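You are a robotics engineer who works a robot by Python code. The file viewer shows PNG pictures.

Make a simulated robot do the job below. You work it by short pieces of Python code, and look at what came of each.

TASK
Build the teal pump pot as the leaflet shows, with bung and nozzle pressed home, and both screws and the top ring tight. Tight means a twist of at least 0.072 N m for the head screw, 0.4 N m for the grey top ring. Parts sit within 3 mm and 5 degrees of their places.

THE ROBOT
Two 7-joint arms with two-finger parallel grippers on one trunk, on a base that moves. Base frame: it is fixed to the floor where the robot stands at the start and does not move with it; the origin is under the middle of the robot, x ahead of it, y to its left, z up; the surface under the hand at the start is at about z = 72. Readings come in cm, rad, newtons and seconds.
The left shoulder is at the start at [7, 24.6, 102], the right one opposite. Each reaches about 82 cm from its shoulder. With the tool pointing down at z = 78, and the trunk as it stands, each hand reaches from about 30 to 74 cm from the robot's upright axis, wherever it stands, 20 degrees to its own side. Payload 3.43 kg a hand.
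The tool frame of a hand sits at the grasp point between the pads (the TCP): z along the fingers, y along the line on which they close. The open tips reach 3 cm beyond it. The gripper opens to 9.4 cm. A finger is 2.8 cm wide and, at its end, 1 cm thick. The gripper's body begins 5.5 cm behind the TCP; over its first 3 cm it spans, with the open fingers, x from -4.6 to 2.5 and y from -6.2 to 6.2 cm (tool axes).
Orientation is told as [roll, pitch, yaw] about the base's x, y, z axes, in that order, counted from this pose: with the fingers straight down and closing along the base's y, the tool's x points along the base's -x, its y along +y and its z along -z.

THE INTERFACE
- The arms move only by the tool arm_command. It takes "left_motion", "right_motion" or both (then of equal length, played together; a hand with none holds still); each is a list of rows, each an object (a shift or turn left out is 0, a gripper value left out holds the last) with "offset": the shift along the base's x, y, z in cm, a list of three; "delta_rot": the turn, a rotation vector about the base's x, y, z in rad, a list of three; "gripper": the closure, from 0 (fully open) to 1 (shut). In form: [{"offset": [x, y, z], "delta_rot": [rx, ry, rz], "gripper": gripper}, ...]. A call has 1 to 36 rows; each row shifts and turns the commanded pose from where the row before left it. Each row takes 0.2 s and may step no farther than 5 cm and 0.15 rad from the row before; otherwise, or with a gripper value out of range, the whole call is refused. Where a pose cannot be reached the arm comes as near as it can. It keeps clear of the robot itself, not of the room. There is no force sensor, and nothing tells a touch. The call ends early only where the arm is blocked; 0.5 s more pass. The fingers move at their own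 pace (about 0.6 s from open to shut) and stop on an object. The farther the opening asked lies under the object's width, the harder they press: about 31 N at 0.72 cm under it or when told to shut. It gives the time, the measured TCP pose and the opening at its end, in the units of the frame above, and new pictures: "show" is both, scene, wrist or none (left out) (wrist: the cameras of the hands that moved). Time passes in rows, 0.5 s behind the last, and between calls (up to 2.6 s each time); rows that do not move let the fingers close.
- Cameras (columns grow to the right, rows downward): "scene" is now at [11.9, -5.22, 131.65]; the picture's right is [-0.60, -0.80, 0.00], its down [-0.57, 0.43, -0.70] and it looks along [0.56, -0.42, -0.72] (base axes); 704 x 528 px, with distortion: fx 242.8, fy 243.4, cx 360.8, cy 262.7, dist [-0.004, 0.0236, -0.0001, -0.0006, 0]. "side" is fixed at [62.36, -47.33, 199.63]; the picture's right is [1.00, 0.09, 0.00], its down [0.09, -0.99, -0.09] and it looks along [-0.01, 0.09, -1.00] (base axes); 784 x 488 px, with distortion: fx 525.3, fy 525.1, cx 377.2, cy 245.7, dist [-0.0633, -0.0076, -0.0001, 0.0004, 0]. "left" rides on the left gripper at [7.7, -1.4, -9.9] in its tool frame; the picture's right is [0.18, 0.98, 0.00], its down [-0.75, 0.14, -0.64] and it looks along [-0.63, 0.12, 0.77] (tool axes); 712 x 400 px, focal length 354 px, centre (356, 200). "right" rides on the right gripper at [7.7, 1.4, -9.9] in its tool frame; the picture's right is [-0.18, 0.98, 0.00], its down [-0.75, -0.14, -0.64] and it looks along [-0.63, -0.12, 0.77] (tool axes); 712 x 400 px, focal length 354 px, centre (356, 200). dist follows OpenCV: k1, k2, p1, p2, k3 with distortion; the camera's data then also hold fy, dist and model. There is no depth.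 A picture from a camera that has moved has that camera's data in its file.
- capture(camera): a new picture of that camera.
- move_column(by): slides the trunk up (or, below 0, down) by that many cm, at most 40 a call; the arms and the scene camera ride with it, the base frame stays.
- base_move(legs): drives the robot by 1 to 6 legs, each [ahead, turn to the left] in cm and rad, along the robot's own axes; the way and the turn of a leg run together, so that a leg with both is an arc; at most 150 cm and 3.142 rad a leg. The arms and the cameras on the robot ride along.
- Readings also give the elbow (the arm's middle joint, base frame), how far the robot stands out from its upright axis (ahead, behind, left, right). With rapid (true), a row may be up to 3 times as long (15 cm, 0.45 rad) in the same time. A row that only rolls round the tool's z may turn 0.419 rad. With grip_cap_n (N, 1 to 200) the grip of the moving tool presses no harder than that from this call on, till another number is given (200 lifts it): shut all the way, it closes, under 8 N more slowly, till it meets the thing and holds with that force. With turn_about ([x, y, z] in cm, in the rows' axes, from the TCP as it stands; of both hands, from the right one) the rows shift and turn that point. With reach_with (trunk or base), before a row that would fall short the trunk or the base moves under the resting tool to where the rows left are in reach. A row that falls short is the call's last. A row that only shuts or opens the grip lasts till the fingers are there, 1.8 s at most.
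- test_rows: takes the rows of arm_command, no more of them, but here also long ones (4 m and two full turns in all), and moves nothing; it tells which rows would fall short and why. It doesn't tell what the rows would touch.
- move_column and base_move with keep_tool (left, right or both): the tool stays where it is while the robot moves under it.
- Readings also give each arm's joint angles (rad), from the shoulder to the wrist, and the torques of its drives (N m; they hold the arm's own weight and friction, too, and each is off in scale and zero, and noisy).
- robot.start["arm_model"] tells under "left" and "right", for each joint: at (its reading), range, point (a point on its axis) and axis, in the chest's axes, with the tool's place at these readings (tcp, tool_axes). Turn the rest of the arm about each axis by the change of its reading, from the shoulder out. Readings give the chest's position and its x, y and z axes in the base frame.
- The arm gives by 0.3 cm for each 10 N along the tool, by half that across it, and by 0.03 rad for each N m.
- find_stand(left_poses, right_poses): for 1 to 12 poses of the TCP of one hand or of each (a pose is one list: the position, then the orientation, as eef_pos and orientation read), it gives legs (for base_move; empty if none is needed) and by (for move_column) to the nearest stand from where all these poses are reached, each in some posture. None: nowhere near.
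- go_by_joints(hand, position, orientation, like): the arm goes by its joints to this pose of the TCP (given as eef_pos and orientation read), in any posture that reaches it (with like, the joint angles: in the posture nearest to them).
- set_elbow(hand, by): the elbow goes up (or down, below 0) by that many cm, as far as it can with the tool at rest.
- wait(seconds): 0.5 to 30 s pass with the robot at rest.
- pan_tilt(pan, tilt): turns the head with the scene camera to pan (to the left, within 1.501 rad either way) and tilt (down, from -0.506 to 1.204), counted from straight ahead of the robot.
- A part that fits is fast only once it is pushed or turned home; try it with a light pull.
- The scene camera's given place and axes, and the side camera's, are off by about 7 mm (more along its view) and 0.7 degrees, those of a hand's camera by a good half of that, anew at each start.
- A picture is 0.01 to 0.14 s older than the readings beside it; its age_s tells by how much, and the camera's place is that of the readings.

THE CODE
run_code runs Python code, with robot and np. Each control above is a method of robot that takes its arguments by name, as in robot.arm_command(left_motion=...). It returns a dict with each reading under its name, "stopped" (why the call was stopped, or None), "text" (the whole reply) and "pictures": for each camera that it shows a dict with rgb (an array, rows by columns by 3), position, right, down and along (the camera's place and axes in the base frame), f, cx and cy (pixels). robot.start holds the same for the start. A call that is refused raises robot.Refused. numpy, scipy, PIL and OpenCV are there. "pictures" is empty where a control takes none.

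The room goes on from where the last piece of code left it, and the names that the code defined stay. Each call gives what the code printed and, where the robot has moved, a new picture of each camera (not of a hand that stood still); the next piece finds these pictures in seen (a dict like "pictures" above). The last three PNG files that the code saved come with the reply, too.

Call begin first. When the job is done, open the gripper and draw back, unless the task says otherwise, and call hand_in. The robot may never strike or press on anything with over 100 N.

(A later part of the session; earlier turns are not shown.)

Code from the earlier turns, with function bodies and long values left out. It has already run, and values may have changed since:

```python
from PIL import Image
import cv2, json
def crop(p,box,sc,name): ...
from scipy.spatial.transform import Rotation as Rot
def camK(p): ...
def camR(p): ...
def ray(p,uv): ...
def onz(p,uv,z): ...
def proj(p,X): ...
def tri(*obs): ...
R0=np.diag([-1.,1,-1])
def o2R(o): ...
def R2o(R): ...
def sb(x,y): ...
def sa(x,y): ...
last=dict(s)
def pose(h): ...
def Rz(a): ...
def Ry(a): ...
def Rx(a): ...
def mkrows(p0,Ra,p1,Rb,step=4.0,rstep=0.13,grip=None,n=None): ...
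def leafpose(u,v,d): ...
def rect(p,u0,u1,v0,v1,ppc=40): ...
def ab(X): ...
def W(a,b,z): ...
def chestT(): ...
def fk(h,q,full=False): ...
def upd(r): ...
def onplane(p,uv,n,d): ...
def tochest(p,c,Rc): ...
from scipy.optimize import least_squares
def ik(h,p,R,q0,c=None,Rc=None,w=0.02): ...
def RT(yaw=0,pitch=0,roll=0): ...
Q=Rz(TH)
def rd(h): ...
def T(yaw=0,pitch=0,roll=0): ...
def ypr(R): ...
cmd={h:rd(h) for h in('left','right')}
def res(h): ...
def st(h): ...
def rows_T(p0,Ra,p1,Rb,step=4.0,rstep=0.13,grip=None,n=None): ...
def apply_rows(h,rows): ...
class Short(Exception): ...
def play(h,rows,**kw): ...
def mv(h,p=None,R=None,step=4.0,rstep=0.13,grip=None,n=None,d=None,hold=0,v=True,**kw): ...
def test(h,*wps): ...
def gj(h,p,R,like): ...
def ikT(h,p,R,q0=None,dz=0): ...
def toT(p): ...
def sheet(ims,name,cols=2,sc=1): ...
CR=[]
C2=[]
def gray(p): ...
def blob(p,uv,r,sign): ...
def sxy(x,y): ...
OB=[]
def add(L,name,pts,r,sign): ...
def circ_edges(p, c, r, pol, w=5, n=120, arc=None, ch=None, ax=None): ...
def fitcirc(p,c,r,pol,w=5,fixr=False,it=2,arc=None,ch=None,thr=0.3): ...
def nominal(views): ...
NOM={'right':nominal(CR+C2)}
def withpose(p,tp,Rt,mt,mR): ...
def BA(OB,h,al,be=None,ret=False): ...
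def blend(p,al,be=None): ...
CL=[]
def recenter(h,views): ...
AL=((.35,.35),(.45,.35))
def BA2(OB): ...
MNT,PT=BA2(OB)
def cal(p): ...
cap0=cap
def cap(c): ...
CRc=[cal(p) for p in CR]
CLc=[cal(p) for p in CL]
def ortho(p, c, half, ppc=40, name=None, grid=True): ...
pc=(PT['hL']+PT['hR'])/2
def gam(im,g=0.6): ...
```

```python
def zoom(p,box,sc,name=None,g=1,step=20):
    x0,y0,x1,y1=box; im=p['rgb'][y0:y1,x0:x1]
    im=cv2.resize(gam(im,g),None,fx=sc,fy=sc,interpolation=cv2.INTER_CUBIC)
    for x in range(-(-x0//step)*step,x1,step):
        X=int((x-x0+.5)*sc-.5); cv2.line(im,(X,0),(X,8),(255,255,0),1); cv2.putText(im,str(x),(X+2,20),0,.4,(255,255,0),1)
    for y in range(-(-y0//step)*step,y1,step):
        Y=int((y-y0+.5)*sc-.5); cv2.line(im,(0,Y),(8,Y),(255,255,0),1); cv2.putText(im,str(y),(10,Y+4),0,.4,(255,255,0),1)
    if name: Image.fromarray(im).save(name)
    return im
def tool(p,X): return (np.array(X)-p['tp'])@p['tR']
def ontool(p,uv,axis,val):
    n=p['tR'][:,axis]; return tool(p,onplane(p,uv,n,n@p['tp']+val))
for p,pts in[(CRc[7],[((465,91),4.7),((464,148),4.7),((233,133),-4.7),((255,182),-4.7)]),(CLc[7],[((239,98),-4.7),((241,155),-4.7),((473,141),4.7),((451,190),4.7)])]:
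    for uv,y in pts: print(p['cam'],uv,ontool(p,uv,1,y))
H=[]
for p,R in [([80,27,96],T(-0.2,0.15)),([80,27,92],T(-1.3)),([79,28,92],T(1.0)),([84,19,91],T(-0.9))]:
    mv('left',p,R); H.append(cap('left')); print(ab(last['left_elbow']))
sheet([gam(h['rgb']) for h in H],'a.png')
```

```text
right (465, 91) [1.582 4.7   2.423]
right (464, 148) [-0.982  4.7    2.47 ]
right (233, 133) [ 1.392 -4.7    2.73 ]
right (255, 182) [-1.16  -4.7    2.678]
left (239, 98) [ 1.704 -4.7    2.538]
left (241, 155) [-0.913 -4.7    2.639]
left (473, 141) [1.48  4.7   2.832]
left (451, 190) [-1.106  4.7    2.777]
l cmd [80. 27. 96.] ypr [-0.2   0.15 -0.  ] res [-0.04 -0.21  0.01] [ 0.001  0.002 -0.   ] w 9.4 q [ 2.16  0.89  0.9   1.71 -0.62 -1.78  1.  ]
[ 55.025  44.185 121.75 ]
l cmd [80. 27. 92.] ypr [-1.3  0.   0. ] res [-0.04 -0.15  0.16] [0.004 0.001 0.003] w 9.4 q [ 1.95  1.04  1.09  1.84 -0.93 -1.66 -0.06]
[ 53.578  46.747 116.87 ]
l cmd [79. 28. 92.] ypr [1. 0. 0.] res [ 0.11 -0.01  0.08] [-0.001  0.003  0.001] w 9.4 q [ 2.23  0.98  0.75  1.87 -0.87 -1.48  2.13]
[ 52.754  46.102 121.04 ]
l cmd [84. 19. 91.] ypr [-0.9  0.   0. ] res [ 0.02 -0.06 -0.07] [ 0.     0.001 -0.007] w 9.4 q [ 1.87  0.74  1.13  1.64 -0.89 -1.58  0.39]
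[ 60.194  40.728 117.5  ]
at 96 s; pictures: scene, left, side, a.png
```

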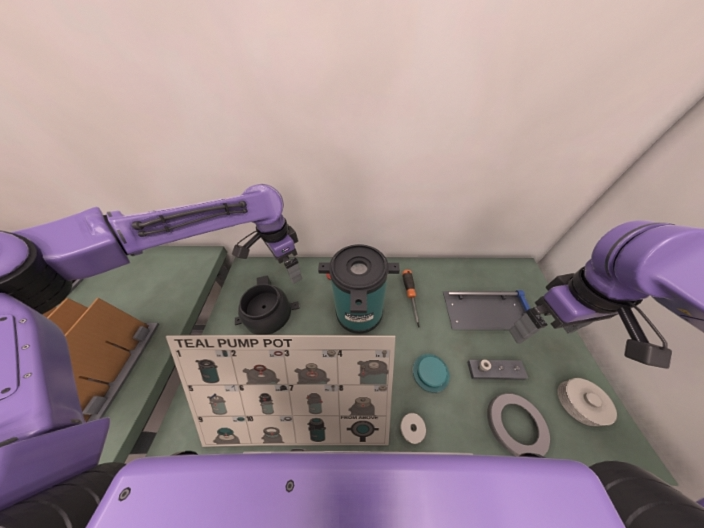

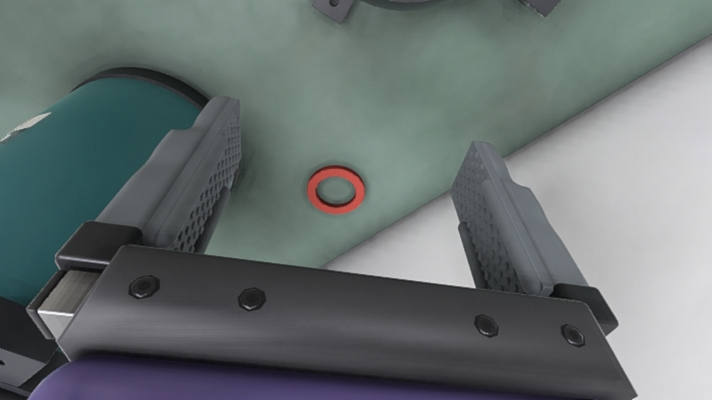

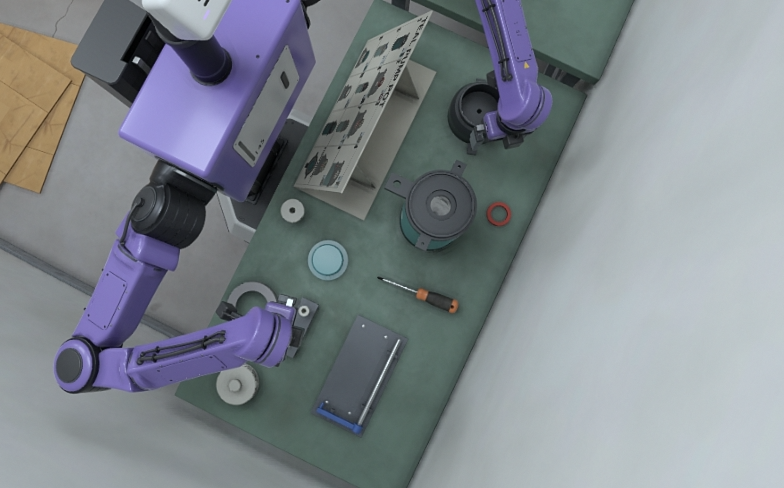

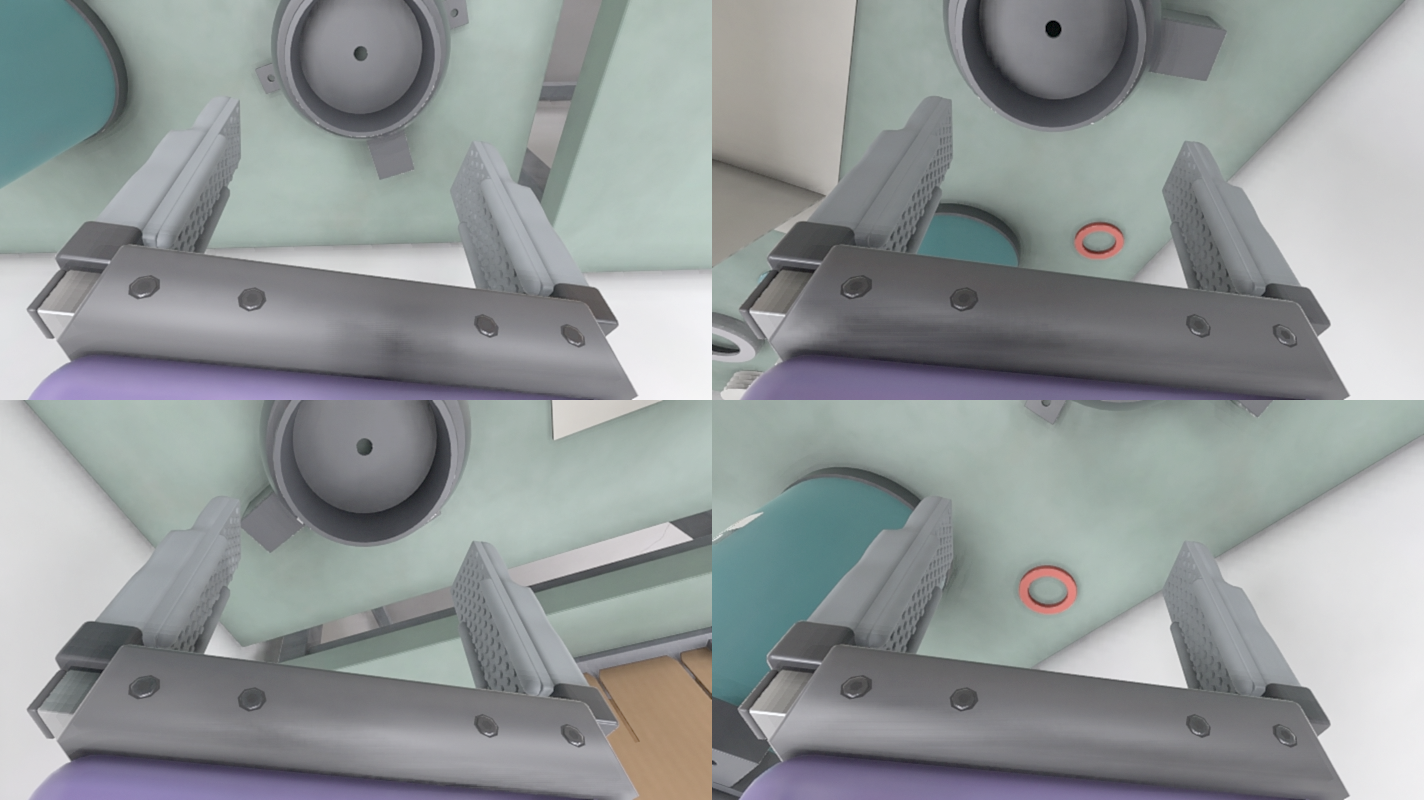

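```python
print(onz(H[3],[[711,35],[505,157],[330,266]],72), onz(H[0],[[5,253],[300,248],[440,245]],72))
ob=[]
for p in [H[1],H[3],CLc[0],CLc[1],CLc[6]]:
    g=p['rgb'].astype(float); ch=g[...,0]
    c,r,e,n=fitcirc(p,[93.9,7.75,72.6],2.98,-1,w=4,ch=g[...,0]-g[...,1]); c2,r2,e2,n2=fitcirc(p,[93.9,7.75,72.6],2.05,1,w=4,ch=g[...,0]-g[...,1]);print(c,r,c2,r2)
print(ikT('left',[93.9,7.75,75],T(-1.57)),ikT('left',[93.9,7.75,75],T(-1.57),dz=-6))
mv('left',[80,20,104],T(-0.9))
mv('left',[66,12,118],T(-1.57))
upd(robot.pan_tilt(pan=0.4,tilt=0.4))
a=cap('scene'); mv('left',R=T(0)); b=cap('scene')
sheet([zoom(a,(220,100,480,400),3),zoom(b,(220,100,480,400),3)],'a.png')
zoom(H[3],(290,150,390,230),10,'b.png');
```

```text
[[101.495  39.583  72.   ]
 [101.473  22.764  72.   ]
 [102.186  -1.273  72.   ]] [[101.466 -16.391  72.   ]
 [101.844  20.168  72.   ]
 [101.926  37.886  72.   ]]
[93.575  7.791 72.6  ] 2.982948838362372 [93.59   7.768 72.6  ] 1.9991433598388941
[93.574  7.813 72.6  ] 2.989164414061525 [93.584  7.804 72.6  ] 2.017729932253652
[93.628  7.608 72.6  ] 2.984928630858108 [93.629  7.645 72.6  ] 1.9608091484316348
[93.629  7.756 72.6  ] 2.9826965465070816 [93.618  7.764 72.6  ] 1.9882296602926335
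[93.615  7.851 72.6  ] 2.9863046285522237 [93.597  7.856 72.6  ] 1.9815148850483464
(array([ 1.385,  0.063,  1.22 ,  0.631, -0.976, -1.431, -0.591]), np.float64(0.00014021336452277124), array([ 65.821,  22.264, 105.351])) (array([ 1.502,  0.152,  1.254,  0.811, -0.943, -1.532, -0.476]), np.float64(8.616858947406017e-05), array([ 66.36 ,  24.831, 102.817]))
l cmd [ 80.  20. 104.] ypr [-0.9  0.   0. ] res [ 0.17 -0.08  0.01] [ 0.002 -0.001 -0.002] w 9.4 q [ 2.17  0.84  1.15  1.77 -0.59 -1.87  0.53]
l cmd [ 66.  12. 118.] ypr [-1.57  0.    0.  ] res [ 0.05 -0.23  0.09] [0.001 0.    0.   ] w 9.4 q [ 2.45  0.77  1.39  1.96 -0.06 -2.17  0.39]
l cmd [ 66.  12. 118.] ypr [0. 0. 0.] res [ 0.02 -0.15 -0.08] [-0.002  0.004  0.001] w 9.4 q [ 2.72  0.71  1.09  1.97 -0.04 -1.98  1.72]
at 103 s; pictures: scene, left, side, a.png, b.png
```

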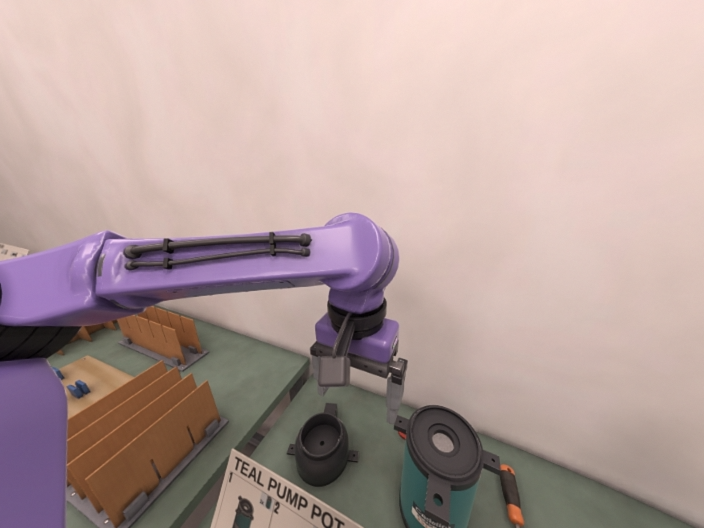

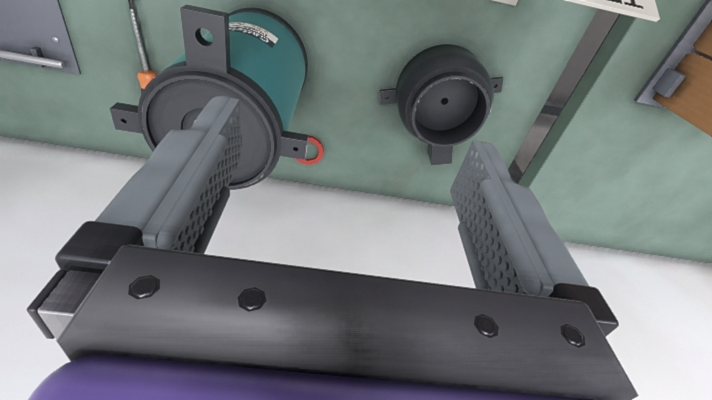

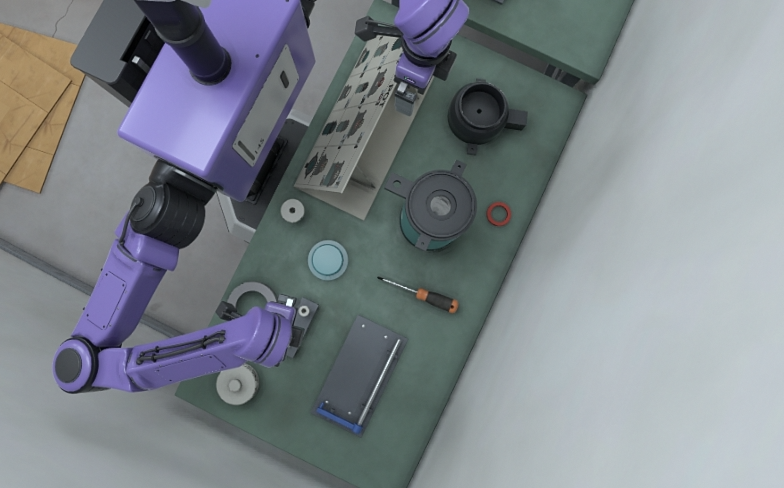

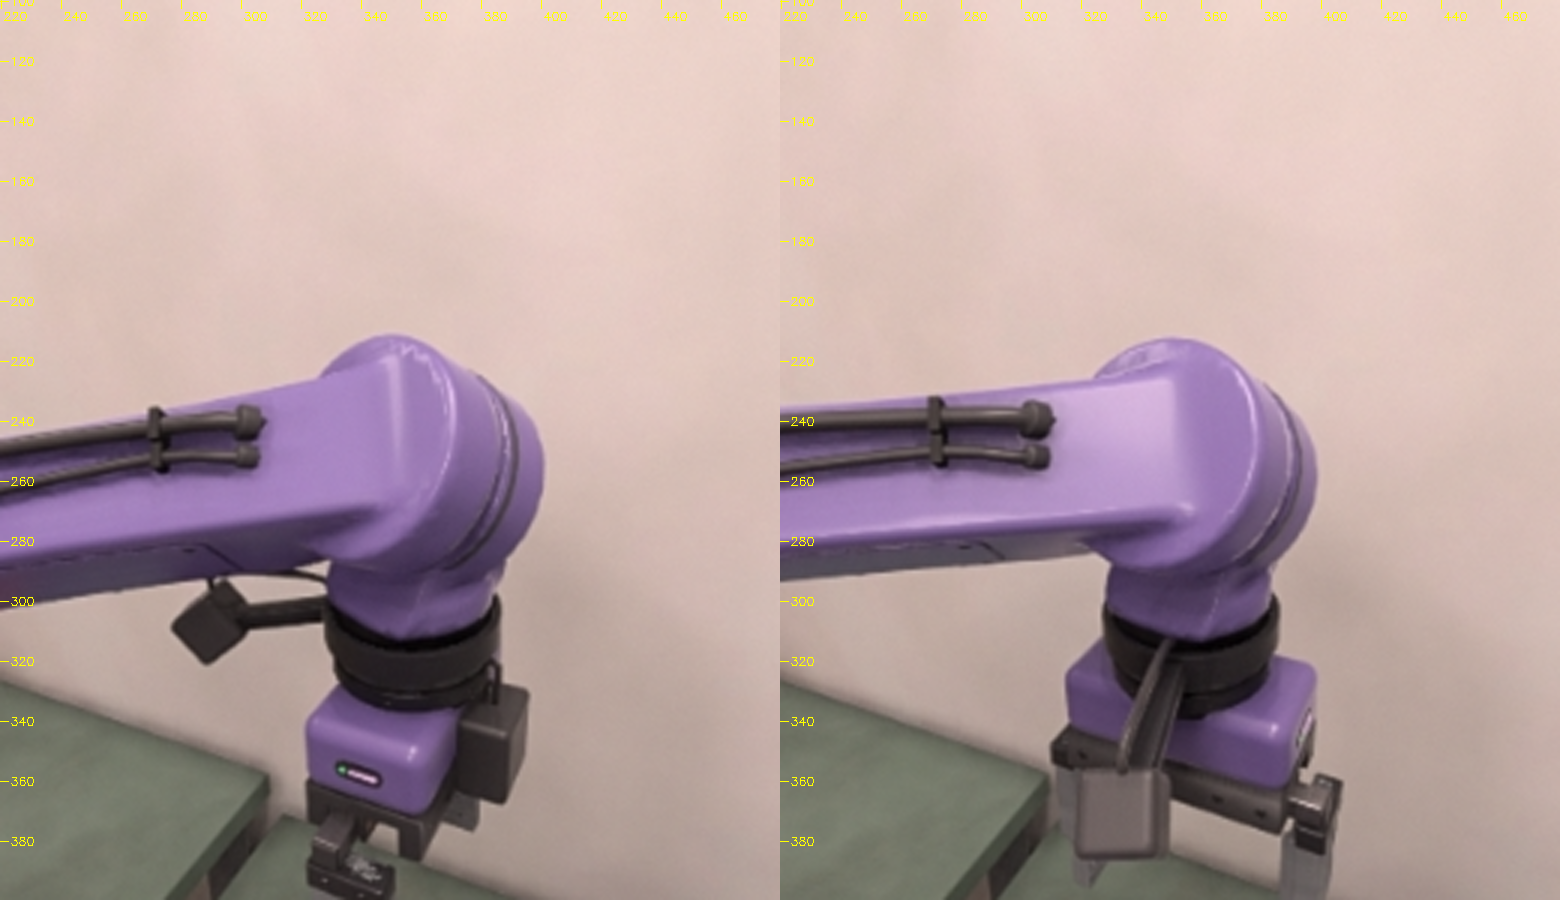

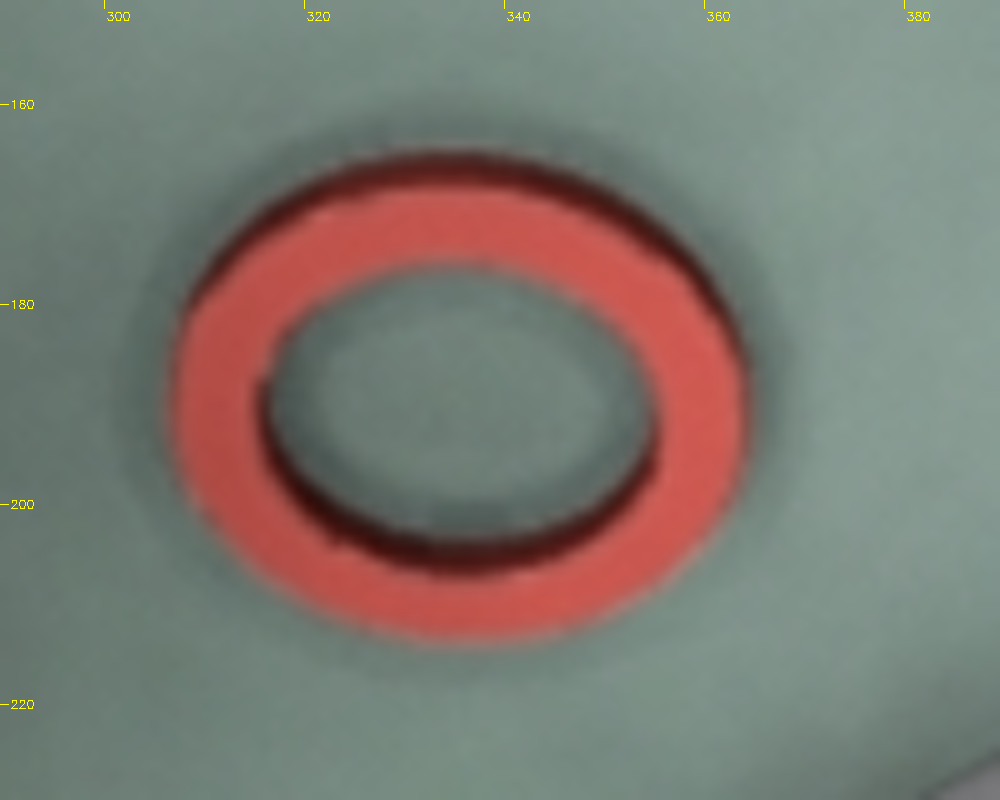

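```python
PC=np.array([79.0,-1.05,95.41])
def cyl(c,r,z0,z1):
    th=np.linspace(0,2*np.pi,48); P=[np.c_[c[0]+r*np.cos(th),c[1]+r*np.sin(th),th*0+z] for z in np.linspace(z0,z1,max(2,int(z1-z0)))]
    P+=[np.c_[c[0]+rr*np.cos(th),c[1]+rr*np.sin(th),th*0+z1] for rr in np.arange(0,r,1.5)]
    return np.vstack(P)
def box(lo,hi): return np.stack(np.meshgrid(*[np.linspace(l,h,max(2,int(h-l)+1)) for l,h in zip(lo,hi)]),-1).reshape(-1,3)
OBS={'pot':np.vstack([cyl(PC,7,72,95.9),box([77.8,-10.9,93.5],[80.2,8.8,95.4]),box([67.2,-2.9,93.5],[73,0.8,95.4])]),
 'leaf':np.array([[45.3+t*15.2,b,72+t*26] for t in np.linspace(0,1,25) for b in np.linspace(-8,34.5,40)]),
 'head':np.vstack([cyl([78.4,27.8],7,72,82)]),
 'wood':box([48,58,72],[80,100,92])[::3]}
def links(h,q,dz=0):
    c,Rc=chestT(); p,R,pts,ax=fk(h,q,True); M=Q.T@Rc; c=Q.T@c+[0,0,dz]
    pts=pts@M.T+c; p=M@p+c; R=M@R; sy=-1 if h=='left' else 1
    return {'upper':(pts[1],pts[3],6.0),'fore':(pts[3],pts[5],4.8),'wrist':(pts[5],pts[5],6.0),'hand':(pts[5],p-R[:,2]*11,4.0),
      'rail':(p+R@[0,-4,-8],p+R@[0,4,-8],2.8),'conn':(p+R@[-3,0,-8],p+R@[-3,0,-10],2.2),'cam':(p+R@[9,1.6*sy,-11.3],p+R@[9,1.6*sy,-11.3],2.6),'fing':(p+R@[0,0,-5],p+R@[0,0,1.5],1.5)}
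def segd(P,a,b):
    d=b-a; t=np.clip((P-a)@d/max(d@d,1e-9),0,1); return np.linalg.norm(P-a-t[:,None]*d,axis=1).min()
def clear(h,q=None,dz=0,n=4,qo=None):
    if q is None:q=last[h+'_joint angles']
    o='left' if h=='right' else 'right'; Lo=links(o,last[o+'_joint angles'] if qo is None else qo,dz); out=[]
    for k,(a,b,r) in links(h,q,dz).items():
        if k!='fing':
            for nm,P in OBS.items(): out.append((segd(P,a,b)-r,k,nm))
            out+=[(101.5-max(a[0],b[0])-r,k,'wall'),(min(a[1],b[1])+70-r,k,'rwall'),(min(a[2],b[2])-72-r,k,'table')]
        for k2,(a2,b2,r2) in Lo.items(): out.append((segd(np.linspace(a2,b2,15),a,b)-r-r2,k,'o_'+k2))
    out.sort(); return [(round(float(d),1),k,nm) for d,k,nm in out[:n]]
SE=np.array([93.62,7.78,72.6])
def gw(w): return float(np.clip(1-w/9.4,0,1))
mv('left',[84,18,106],T(-1.2),grip=gw(7.8))
for p in([93,10,100],[93.6,7.8,90]):
    print('pred',clear('left',ikT('left',p,T(-1.2))[0])); mv('left',p,T(-1.2)); print(clear('left'),ab(last['left_elbow']))
q,e,el=ikT('left',[93.6,7.8,75],T(-1.2)); print(q,e,el,clear('left',q))
print(test('left',([93.6,7.8,75],T(-1.2))))
upd(robot.pan_tilt(pan=0.1,tilt=0.75));
```

```text
l cmd [ 84.  18. 106.] ypr [-1.2  0.   0. ] res [ 0.06 -0.06 -0.05] [ 0.005  0.007 -0.001] w 7.79 q [ 2.02  0.71  1.34  1.55 -0.56 -2.03  0.28]
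pred [(2.0, 'rail', 'wall'), (2.5, 'wrist', 'wall'), (3.7, 'fore', 'wall'), (4.5, 'hand', 'wall')]
l cmd [ 93.  10. 100.] ypr [-1.2  0.   0. ] res [ 0.09 -0.09 -0.02] [ 0.002  0.005 -0.001] w 7.79 q [ 1.8   0.3   1.36  1.   -0.69 -1.92  0.11]
[(2.0, 'rail', 'wall'), (2.5, 'wrist', 'wall'), (3.7, 'fore', 'wall'), (4.5, 'hand', 'wall')] [ 65.602  28.781 118.16 ]
pred [(1.4, 'rail', 'wall'), (1.9, 'wrist', 'wall'), (3.1, 'fore', 'wall'), (3.7, 'rail', 'pot')]
l cmd [93.6  7.8 90. ] ypr [-1.2  0.   0. ] res [ 0.1  -0.24  0.01] [-0.    -0.     0.002] w 7.79 q [ 1.62  0.21  1.34  0.92 -0.87 -1.72  0.02]
[(1.1, 'rail', 'wall'), (1.7, 'wrist', 'wall'), (2.9, 'fore', 'wall'), (3.6, 'hand', 'wall')] [ 66.605  26.681 113.11 ]
[ 1.357  0.074  1.273  0.645 -1.037 -1.436 -0.205] 2.773562470413888e-05 [ 65.717  22.662 105.386] [(1.3, 'fore', 'pot'), (1.4, 'rail', 'wall'), (1.9, 'wrist', 'wall'), (2.4, 'upper', 'leaf')]
every row is in reach
at 109 s; pictures: scene, left, side
```

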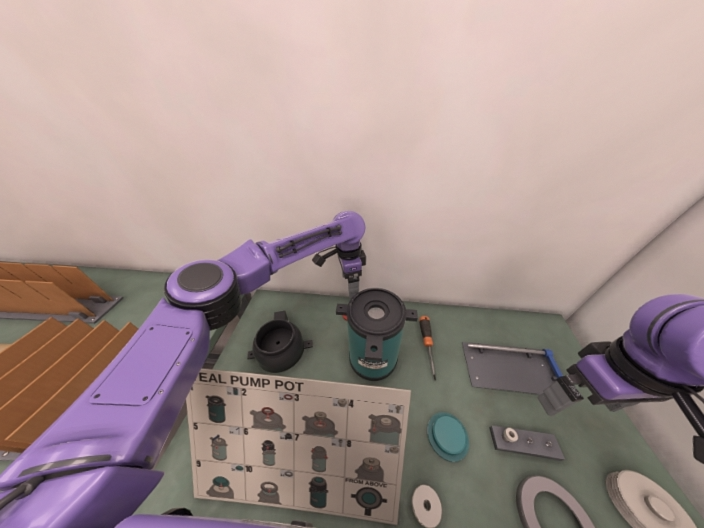

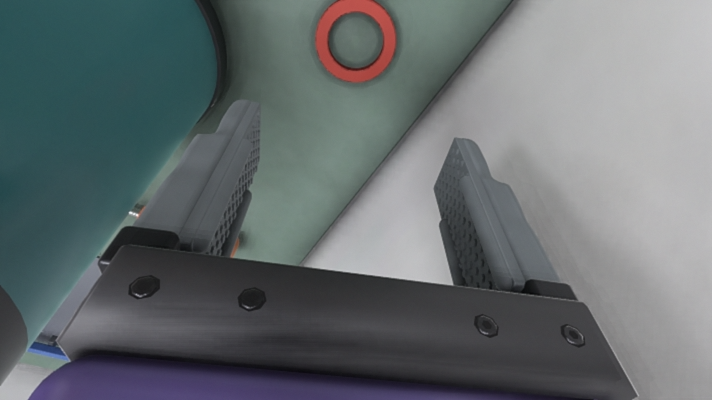

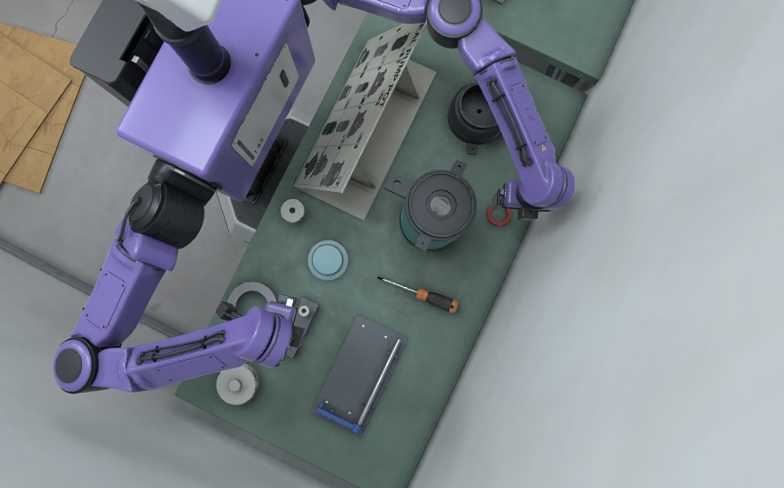

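```python
def sealfit(p,c,w=5):
    ch=p['rgb'][...,0].astype(float)
    a=fitcirc(p,c,2.95,-1,w=w,ch=ch); b=fitcirc(p,c,2.05,1,w=w,ch=ch); return a,b
SV=[H[3],cap('left')]
for z in(83,78.5):
    mv('left',[93.6,7.8,z],T(-1.2),step=2); print(clear('left'),ab(last['left_elbow'])); SV.append(cap('left'))
ob=[]
for p in SV:
    a,b=sealfit(p,SE); print(a,b); ob.append((p,proj(p,(a[0]+b[0])/2)))
print(tri(*ob))
```

```text
l cmd [93.6  7.8 83. ] ypr [-1.2  0.   0. ] res [ 0.07 -0.23  0.03] [ 0.002  0.001 -0.   ] w 7.79 q [ 1.52  0.17  1.28  0.85 -0.95 -1.57 -0.07]
[(1.2, 'rail', 'wall'), (1.7, 'wrist', 'wall'), (2.9, 'fore', 'wall'), (3.5, 'rail', 'pot')] [ 66.344  25.457 109.95 ]
l cmd [93.6  7.8 78.5] ypr [-1.2  0.   0. ] res [-0.05 -0.04  0.09] [ 0.002  0.001 -0.   ] w 7.79 q [ 1.42  0.13  1.3   0.75 -1.03 -1.5  -0.13]
[(1.4, 'rail', 'wall'), (1.9, 'wrist', 'wall'), (3.1, 'fore', 'wall'), (3.3, 'rail', 'pot')] [ 65.932  24.177 107.62 ]
(array([93.625,  7.772, 72.6  ]), np.float64(2.9712660023237905), np.float64(0.025626864869228827), 120) (array([93.596,  7.789, 72.6  ]), np.float64(2.051570298514112), np.float64(0.013253843678928234), 120)
(array([93.503,  7.891, 72.6  ]), np.float64(2.92659556390389), np.float64(0.008019415316457001), 106) (array([93.503,  7.909, 72.6  ]), np.float64(2.0702333921550538), np.float64(0.0072737881197575405), 120)
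(array([93.511,  7.863, 72.6  ]), np.float64(2.933080912402174), np.float64(0.00906518352367569), 120) (array([93.508,  7.863, 72.6  ]), np.float64(2.0583332600867923), np.float64(0.00708534399055849), 120)
(array([93.53 ,  7.887, 72.6  ]), np.float64(2.945824518936551), np.float64(0.008691113436647635), 120) (array([93.526,  7.898, 72.6  ]), np.float64(2.0511943091247367), np.float64(0.006077322161626153), 120)
(array([93.457,  7.97 , 72.878]), [array([ 0.2, -0.1]), array([-0. , -0.1]), array([ 0.2, -0.2]), array([-0.4,  0.7])])
at 112 s; pictures: scene, left, side
```

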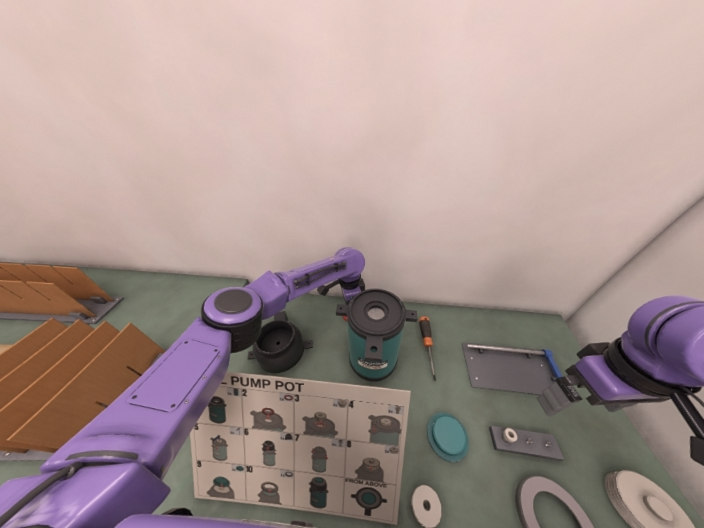

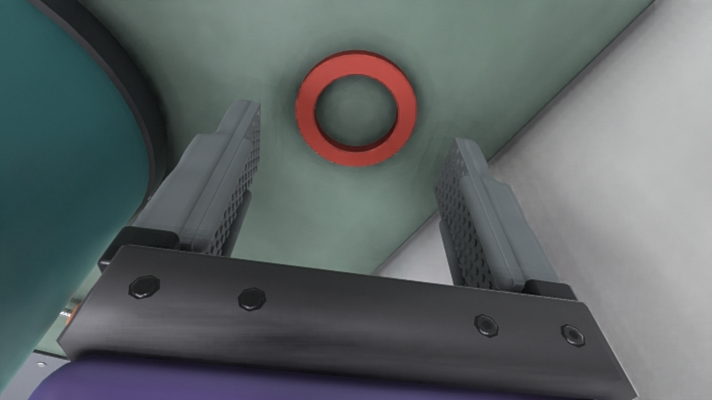

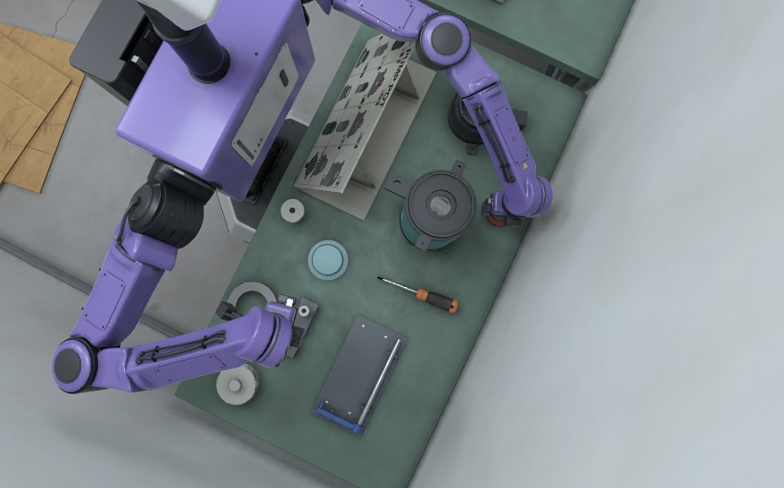

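```python
def jac(h,q=None):
    if q is None:q=last[h+'_joint angles']
    c,Rc=chestT(); p,R,pts,ax=fk(h,q,True); M=Q.T@Rc
    Jv=np.cross(ax,(p-pts)/100)@M.T; Jw=ax@M.T
    return np.c_[Jv,Jw]   # 7x6
def tq(h): return np.array(last[h+'_joint torques'],float)
def tqa(h,n=3):
    L=[tq(h)]
    for i in range(n-1): upd(robot.wait(seconds=0.5)); L.append(tq(h))
    return np.array(L)
def force(h,dt):
    w=np.array([1,1,1,1,3,3,3.]); return np.linalg.lstsq(jac(h)[:,:3]*w[:,None],dt*w,rcond=None)[0]
def probe(h,d,n,t0=None,flim=6,ax=2,cb=None):
    d=np.array(d,float); u=d/np.linalg.norm(d)
    if t0 is None: t0=tq(h)
    for i in range(n):
        mv(h,d=d,v=False); F=force(h,tq(h)-t0)
        print(np.round(cmd[h][0],2),'res',np.round(res(h)[0],2),'F',np.round(F,1),np.round(tq(h)-t0,2),cb() if cb else '')
        if F@u>flim: break
    return F
mv('left',[93.5,7.92,76.2],step=1.5); print(clear('left')); print(tqa('left',4))
mv('left',d=[0,0,-0.2])
def cb():
    p=cap('left'); a,b=sealfit(p,SE); return np.round(tool(p,(a[0]+b[0])/2),2),np.round(proj(p,(a[0]+b[0])/2),2)
probe('left',[0,0,-0.2],7,flim=4,cb=cb)
```

```text
l cmd [93.5   7.92 76.2 ] ypr [-1.2  0.   0. ] res [ 0.01 -0.02  0.02] [0.002 0.001 0.002] w 7.79 q [ 1.38  0.11  1.3   0.7  -1.05 -1.47 -0.17]
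[(1.4, 'rail', 'wall'), (1.9, 'wrist', 'wall'), (1.9, 'fore', 'pot'), (2.8, 'upper', 'leaf')]
[[19.88 -0.67  5.1  -1.71  0.01 -0.03 -0.05]
 [20.69 -0.88  4.52 -1.63 -0.14  0.05  0.09]
 [20.61 -0.67  4.7  -1.67 -0.09  0.03  0.02]
 [20.29 -0.58  5.1  -1.72 -0.12  0.    0.03]]
l cmd [93.5   7.92 76.  ] ypr [-1.2  0.   0. ] res [ 0.01 -0.06 -0.05] [0.002 0.001 0.002] w 7.79 q [ 1.37  0.1   1.3   0.69 -1.05 -1.46 -0.18]
[93.5   7.92 75.8 ] res [ 0.04 -0.03 -0.03] F [-1.   0.2  1.4] [ 0.49 -0.13  0.05 -0.04  0.12 -0.1   0.01] (array([-0.06, -0.03,  3.19]), array([353.71, 149.08]))
[93.5   7.92 75.6 ] res [ 0.09 -0.11 -0.13] F [-0.9  0.1  0.9] [ 0.25 -0.1  -0.01  0.26  0.04 -0.09  0.03] (array([ 0.04, -0.05,  2.9 ]), array([353.61, 150.63]))
[93.5   7.92 75.4 ] res [ 0.09 -0.22  0.05] F [-0.7  0.1  0.3] [-0.06  0.05 -0.2   0.11  0.1  -0.06 -0.02] (array([ 0.01, -0.05,  2.88]), array([353.52, 151.57]))
[93.5   7.92 75.2 ] res [ 0.15 -0.07 -0.03] F [-0.3  0.2  0.8] [ 0.47 -0.13 -0.36 -0.2   0.04 -0.05  0.01] (array([ 0.07, -0.05,  2.59]), array([353.83, 154.05]))
[93.5   7.92 75.  ] res [ 0.01 -0.26 -0.01] F [-1.   0.3  1.3] [ 0.58  0.08 -0.4   0.21  0.11 -0.09  0.07] (array([ 0.05, -0.06,  2.39]), array([353.37, 157.08]))
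[93.5   7.92 74.8 ] res [ 0.01 -0.25  0.19] F [-0.6 -0.  -3.5] [-2.13  0.08 -0.92  0.24  0.11 -0.03  0.01] (array([ 0.09, -0.06,  2.33]), array([353.43, 157.14]))
[93.5   7.92 74.6 ] res [ 0.01 -0.25  0.39] F [-0.3 -0.6 -8.1] [-4.65  0.01 -1.53  0.75  0.14  0.07 -0.01] (array([ 0.12, -0.07,  2.27]), array([353.4 , 157.15]))
at 119 s; pictures: scene, left, side
```

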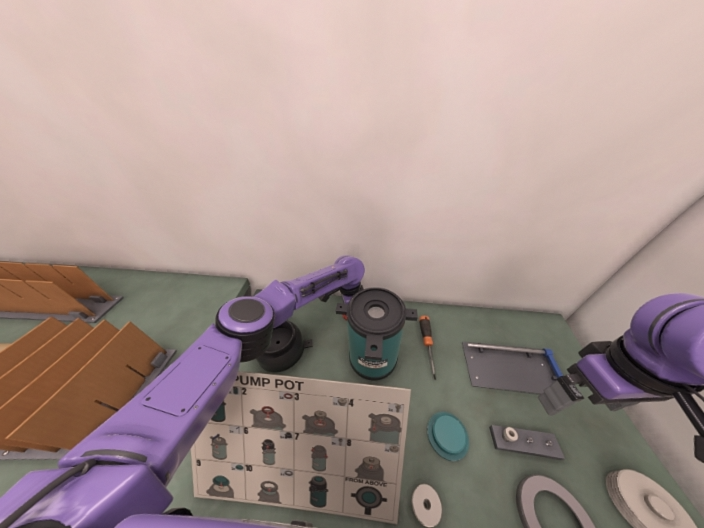

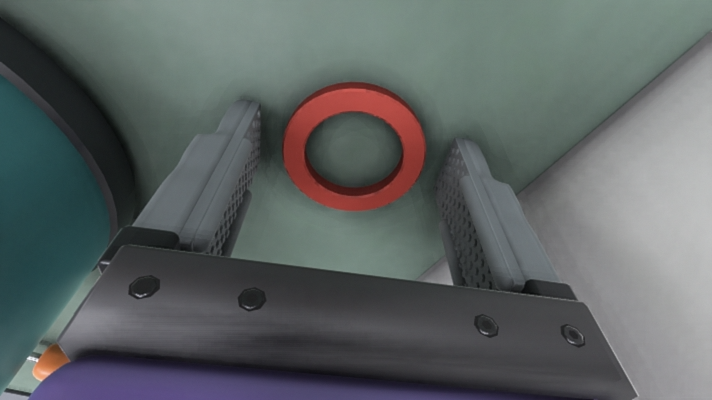

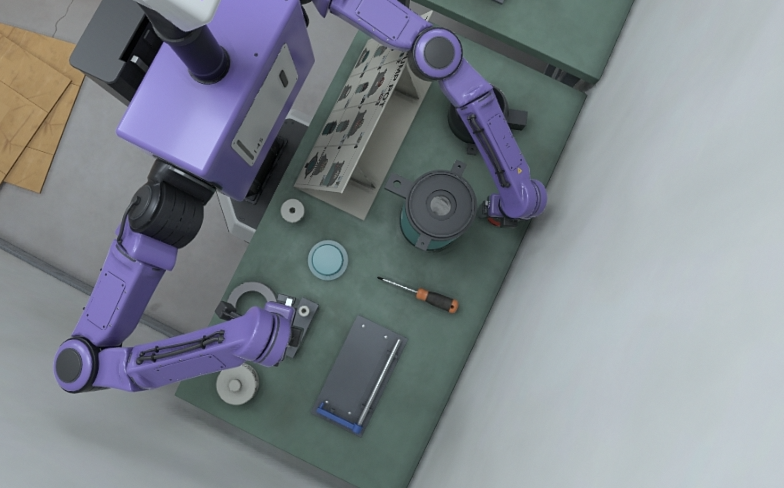

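```python
def grip(h,w,cap_n=None,hold=3,v=True):
    kw={} if cap_n is None else {'grip_cap_n':cap_n}
    r=play(h,[{'offset':[0,0,0],'gripper':gw(w)}]+[{'offset':[0,0,0]}]*hold,**kw)
    if v: st(h)
mv('left',[93.5,7.92,75.6],v=False); mv('left',[93.5,7.92,75.25]); print(cb())
grip('left',0,14,hold=6); print(cb())
mv('left',d=[0,0,3],step=1); 
G=cap('left'); zoom(G,(250,60,470,250),6,'a.png');
```

```text
l cmd [93.5   7.92 75.25] ypr [-1.2  0.   0. ] res [ 0.11 -0.32 -0.02] [ 0.002  0.001 -0.   ] w 7.79 q [ 1.36  0.08  1.29  0.65 -1.04 -1.45 -0.2 ]
(array([ 0.11, -0.02,  2.64]), array([354.57, 152.76]))
l cmd [93.5   7.92 75.25] ypr [-1.2  0.   0. ] res [ 0.17 -0.17 -0.07] [ 0.002  0.001 -0.   ] w 5.82 q [ 1.36  0.08  1.29  0.64 -1.04 -1.45 -0.2 ]
(array([ 0.04, -0.03,  2.62]), array([354.03, 154.4 ]))
l cmd [93.5   7.92 78.25] ypr [-1.2  0.   0. ] res [ 0.11 -0.05 -0.01] [ 0.003 -0.001 -0.   ] w 5.82 q [ 1.43  0.13  1.27  0.76 -1.01 -1.49 -0.14]
at 123 s; pictures: scene, left, side, a.png
```

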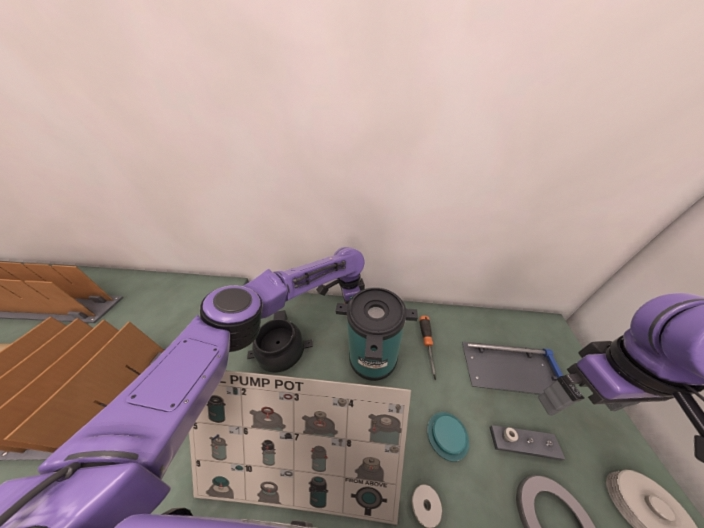

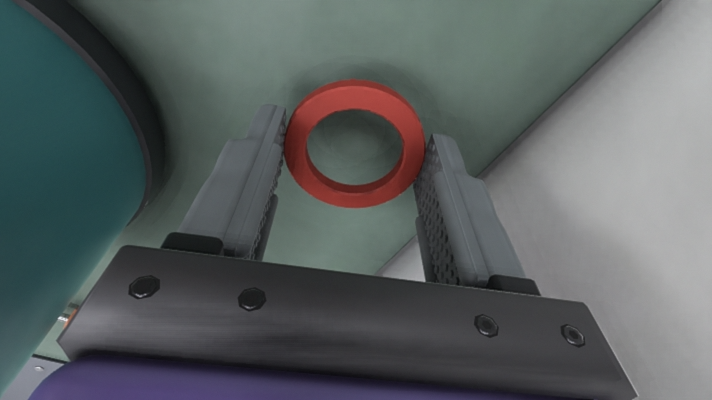

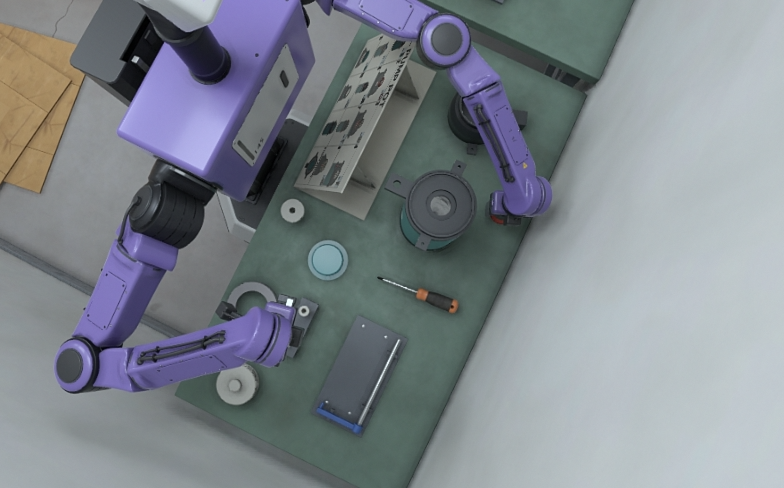

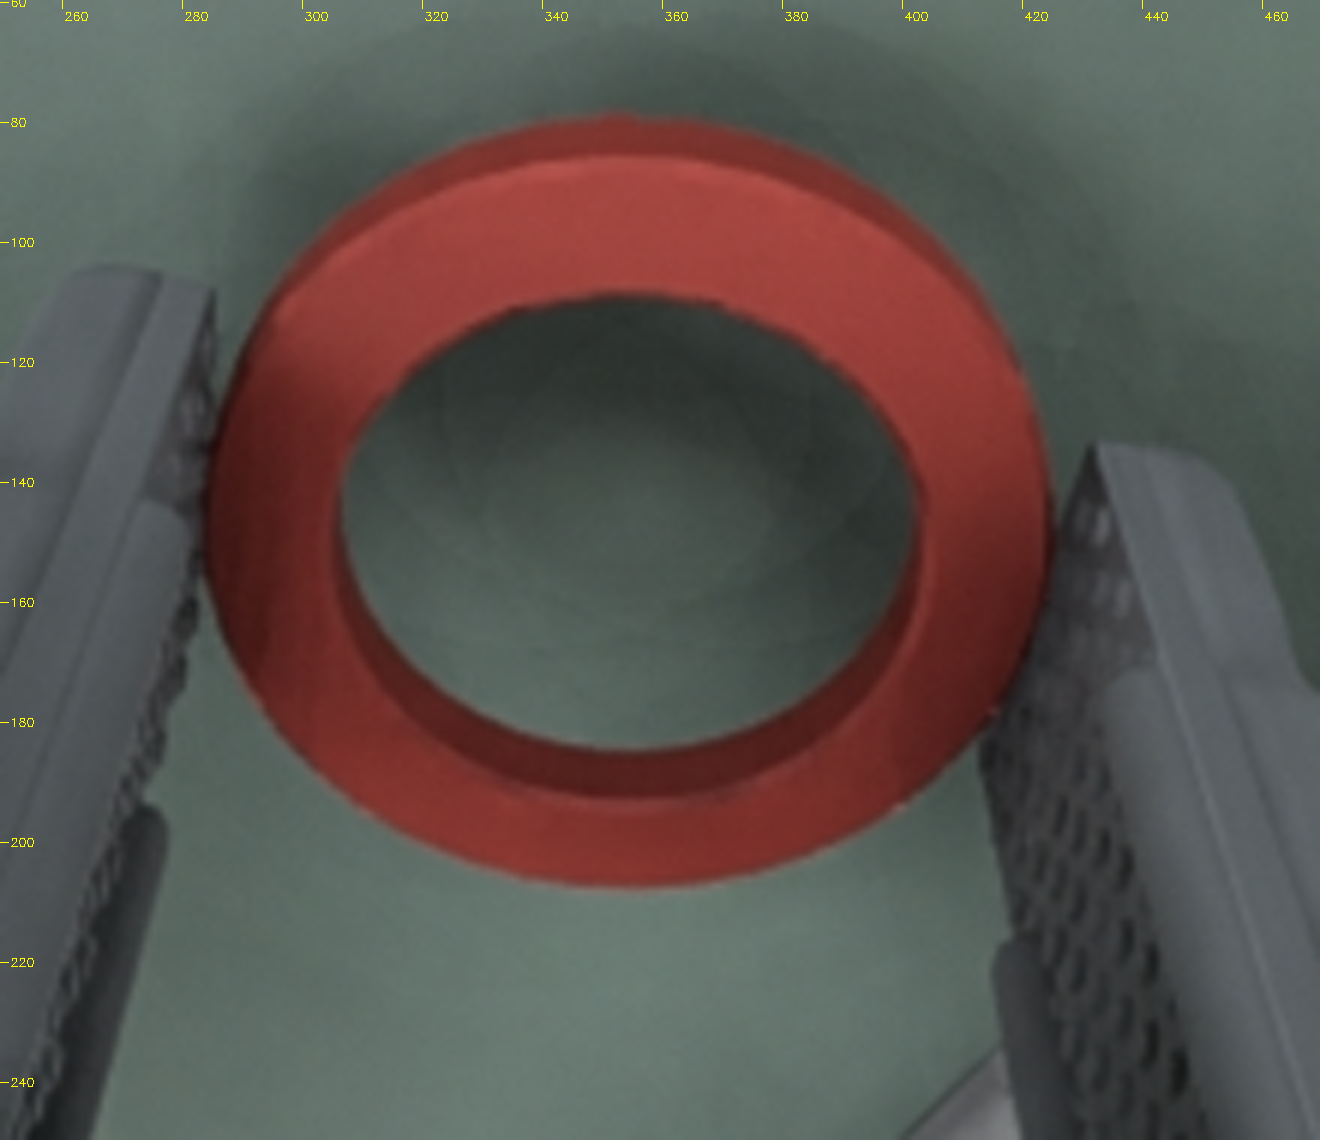

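```python
def intool(p):
    # camera in a level frame fixed to the tool (x=-tool x, y=tool y, z up), TCP at origin
    return withpose(p,np.zeros(3),R0,*MNT[p['cam']])
g=intool(G)
for z in(-2.5,-2.6,-2.7,-2.8): print(sealfit(g,[0,0,z]))
mv('left',[93.0,8.2,102],step=3)
mv('left',[79,-1.05,102],T(-0.9),step=3); print(clear('left'))
G=cap('left'); print(sealfit(intool(G),[0,0,-2.65])); zoom(G,(230,0,490,230),5,'a.png',g=0.7);
```

```text
((array([-0.068, -0.041, -2.5  ]), np.float64(2.9739121731688134), np.float64(0.0070783230897388805), 95), (array([-0.116, -0.044, -2.5  ]), np.float64(2.044442563446705), np.float64(0.00858674824591299), 118))
((array([-0.005, -0.03 , -2.6  ]), np.float64(2.9979107759188497), np.float64(0.008550115011480175), 96), (array([-0.053, -0.034, -2.6  ]), np.float64(2.0608314057305117), np.float64(0.008549905126671531), 118))
((array([-0.047, -0.021, -2.7  ]), np.float64(2.927380866020259), np.float64(0.012360114943643197), 86), (array([ 0.01 , -0.023, -2.7  ]), np.float64(2.0772225025015523), np.float64(0.008252165457976357), 118))
((array([ 0.017, -0.011, -2.8  ]), np.float64(2.951690997369916), np.float64(0.013330260771649893), 87), (array([ 0.074, -0.012, -2.8  ]), np.float64(2.0934291375807517), np.float64(0.00790758470396602), 118))
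l cmd [ 93.    8.2 102. ] ypr [-1.2  0.   0. ] res [-0.05 -0.2   0.  ] [-0.001  0.001 -0.004] w 3.05 q [ 1.82  0.24  1.38  0.95 -0.66 -1.97  0.13]
l cmd [ 79.    -1.05 102.  ] ypr [-0.9  0.   0. ] res [ 0.21 -0.18 -0.02] [ 0.004  0.003 -0.004] w 0.01 q [ 2.01  0.28  1.31  1.52 -0.59 -1.77  0.82]
[(11.2, 'rail', 'pot'), (11.8, 'conn', 'pot'), (13.0, 'hand', 'pot'), (14.9, 'cam', 'pot')]
((array([ 0.005, -0.072, -2.65 ]), np.float64(3.0176747519632876), np.float64(0.04388463483995997), 55), (array([-0.121, -0.087, -2.65 ]), np.float64(2.0322218926970463), np.float64(0.040672508040974886), 61))
at 127 s; pictures: scene, left, side, a.png
```

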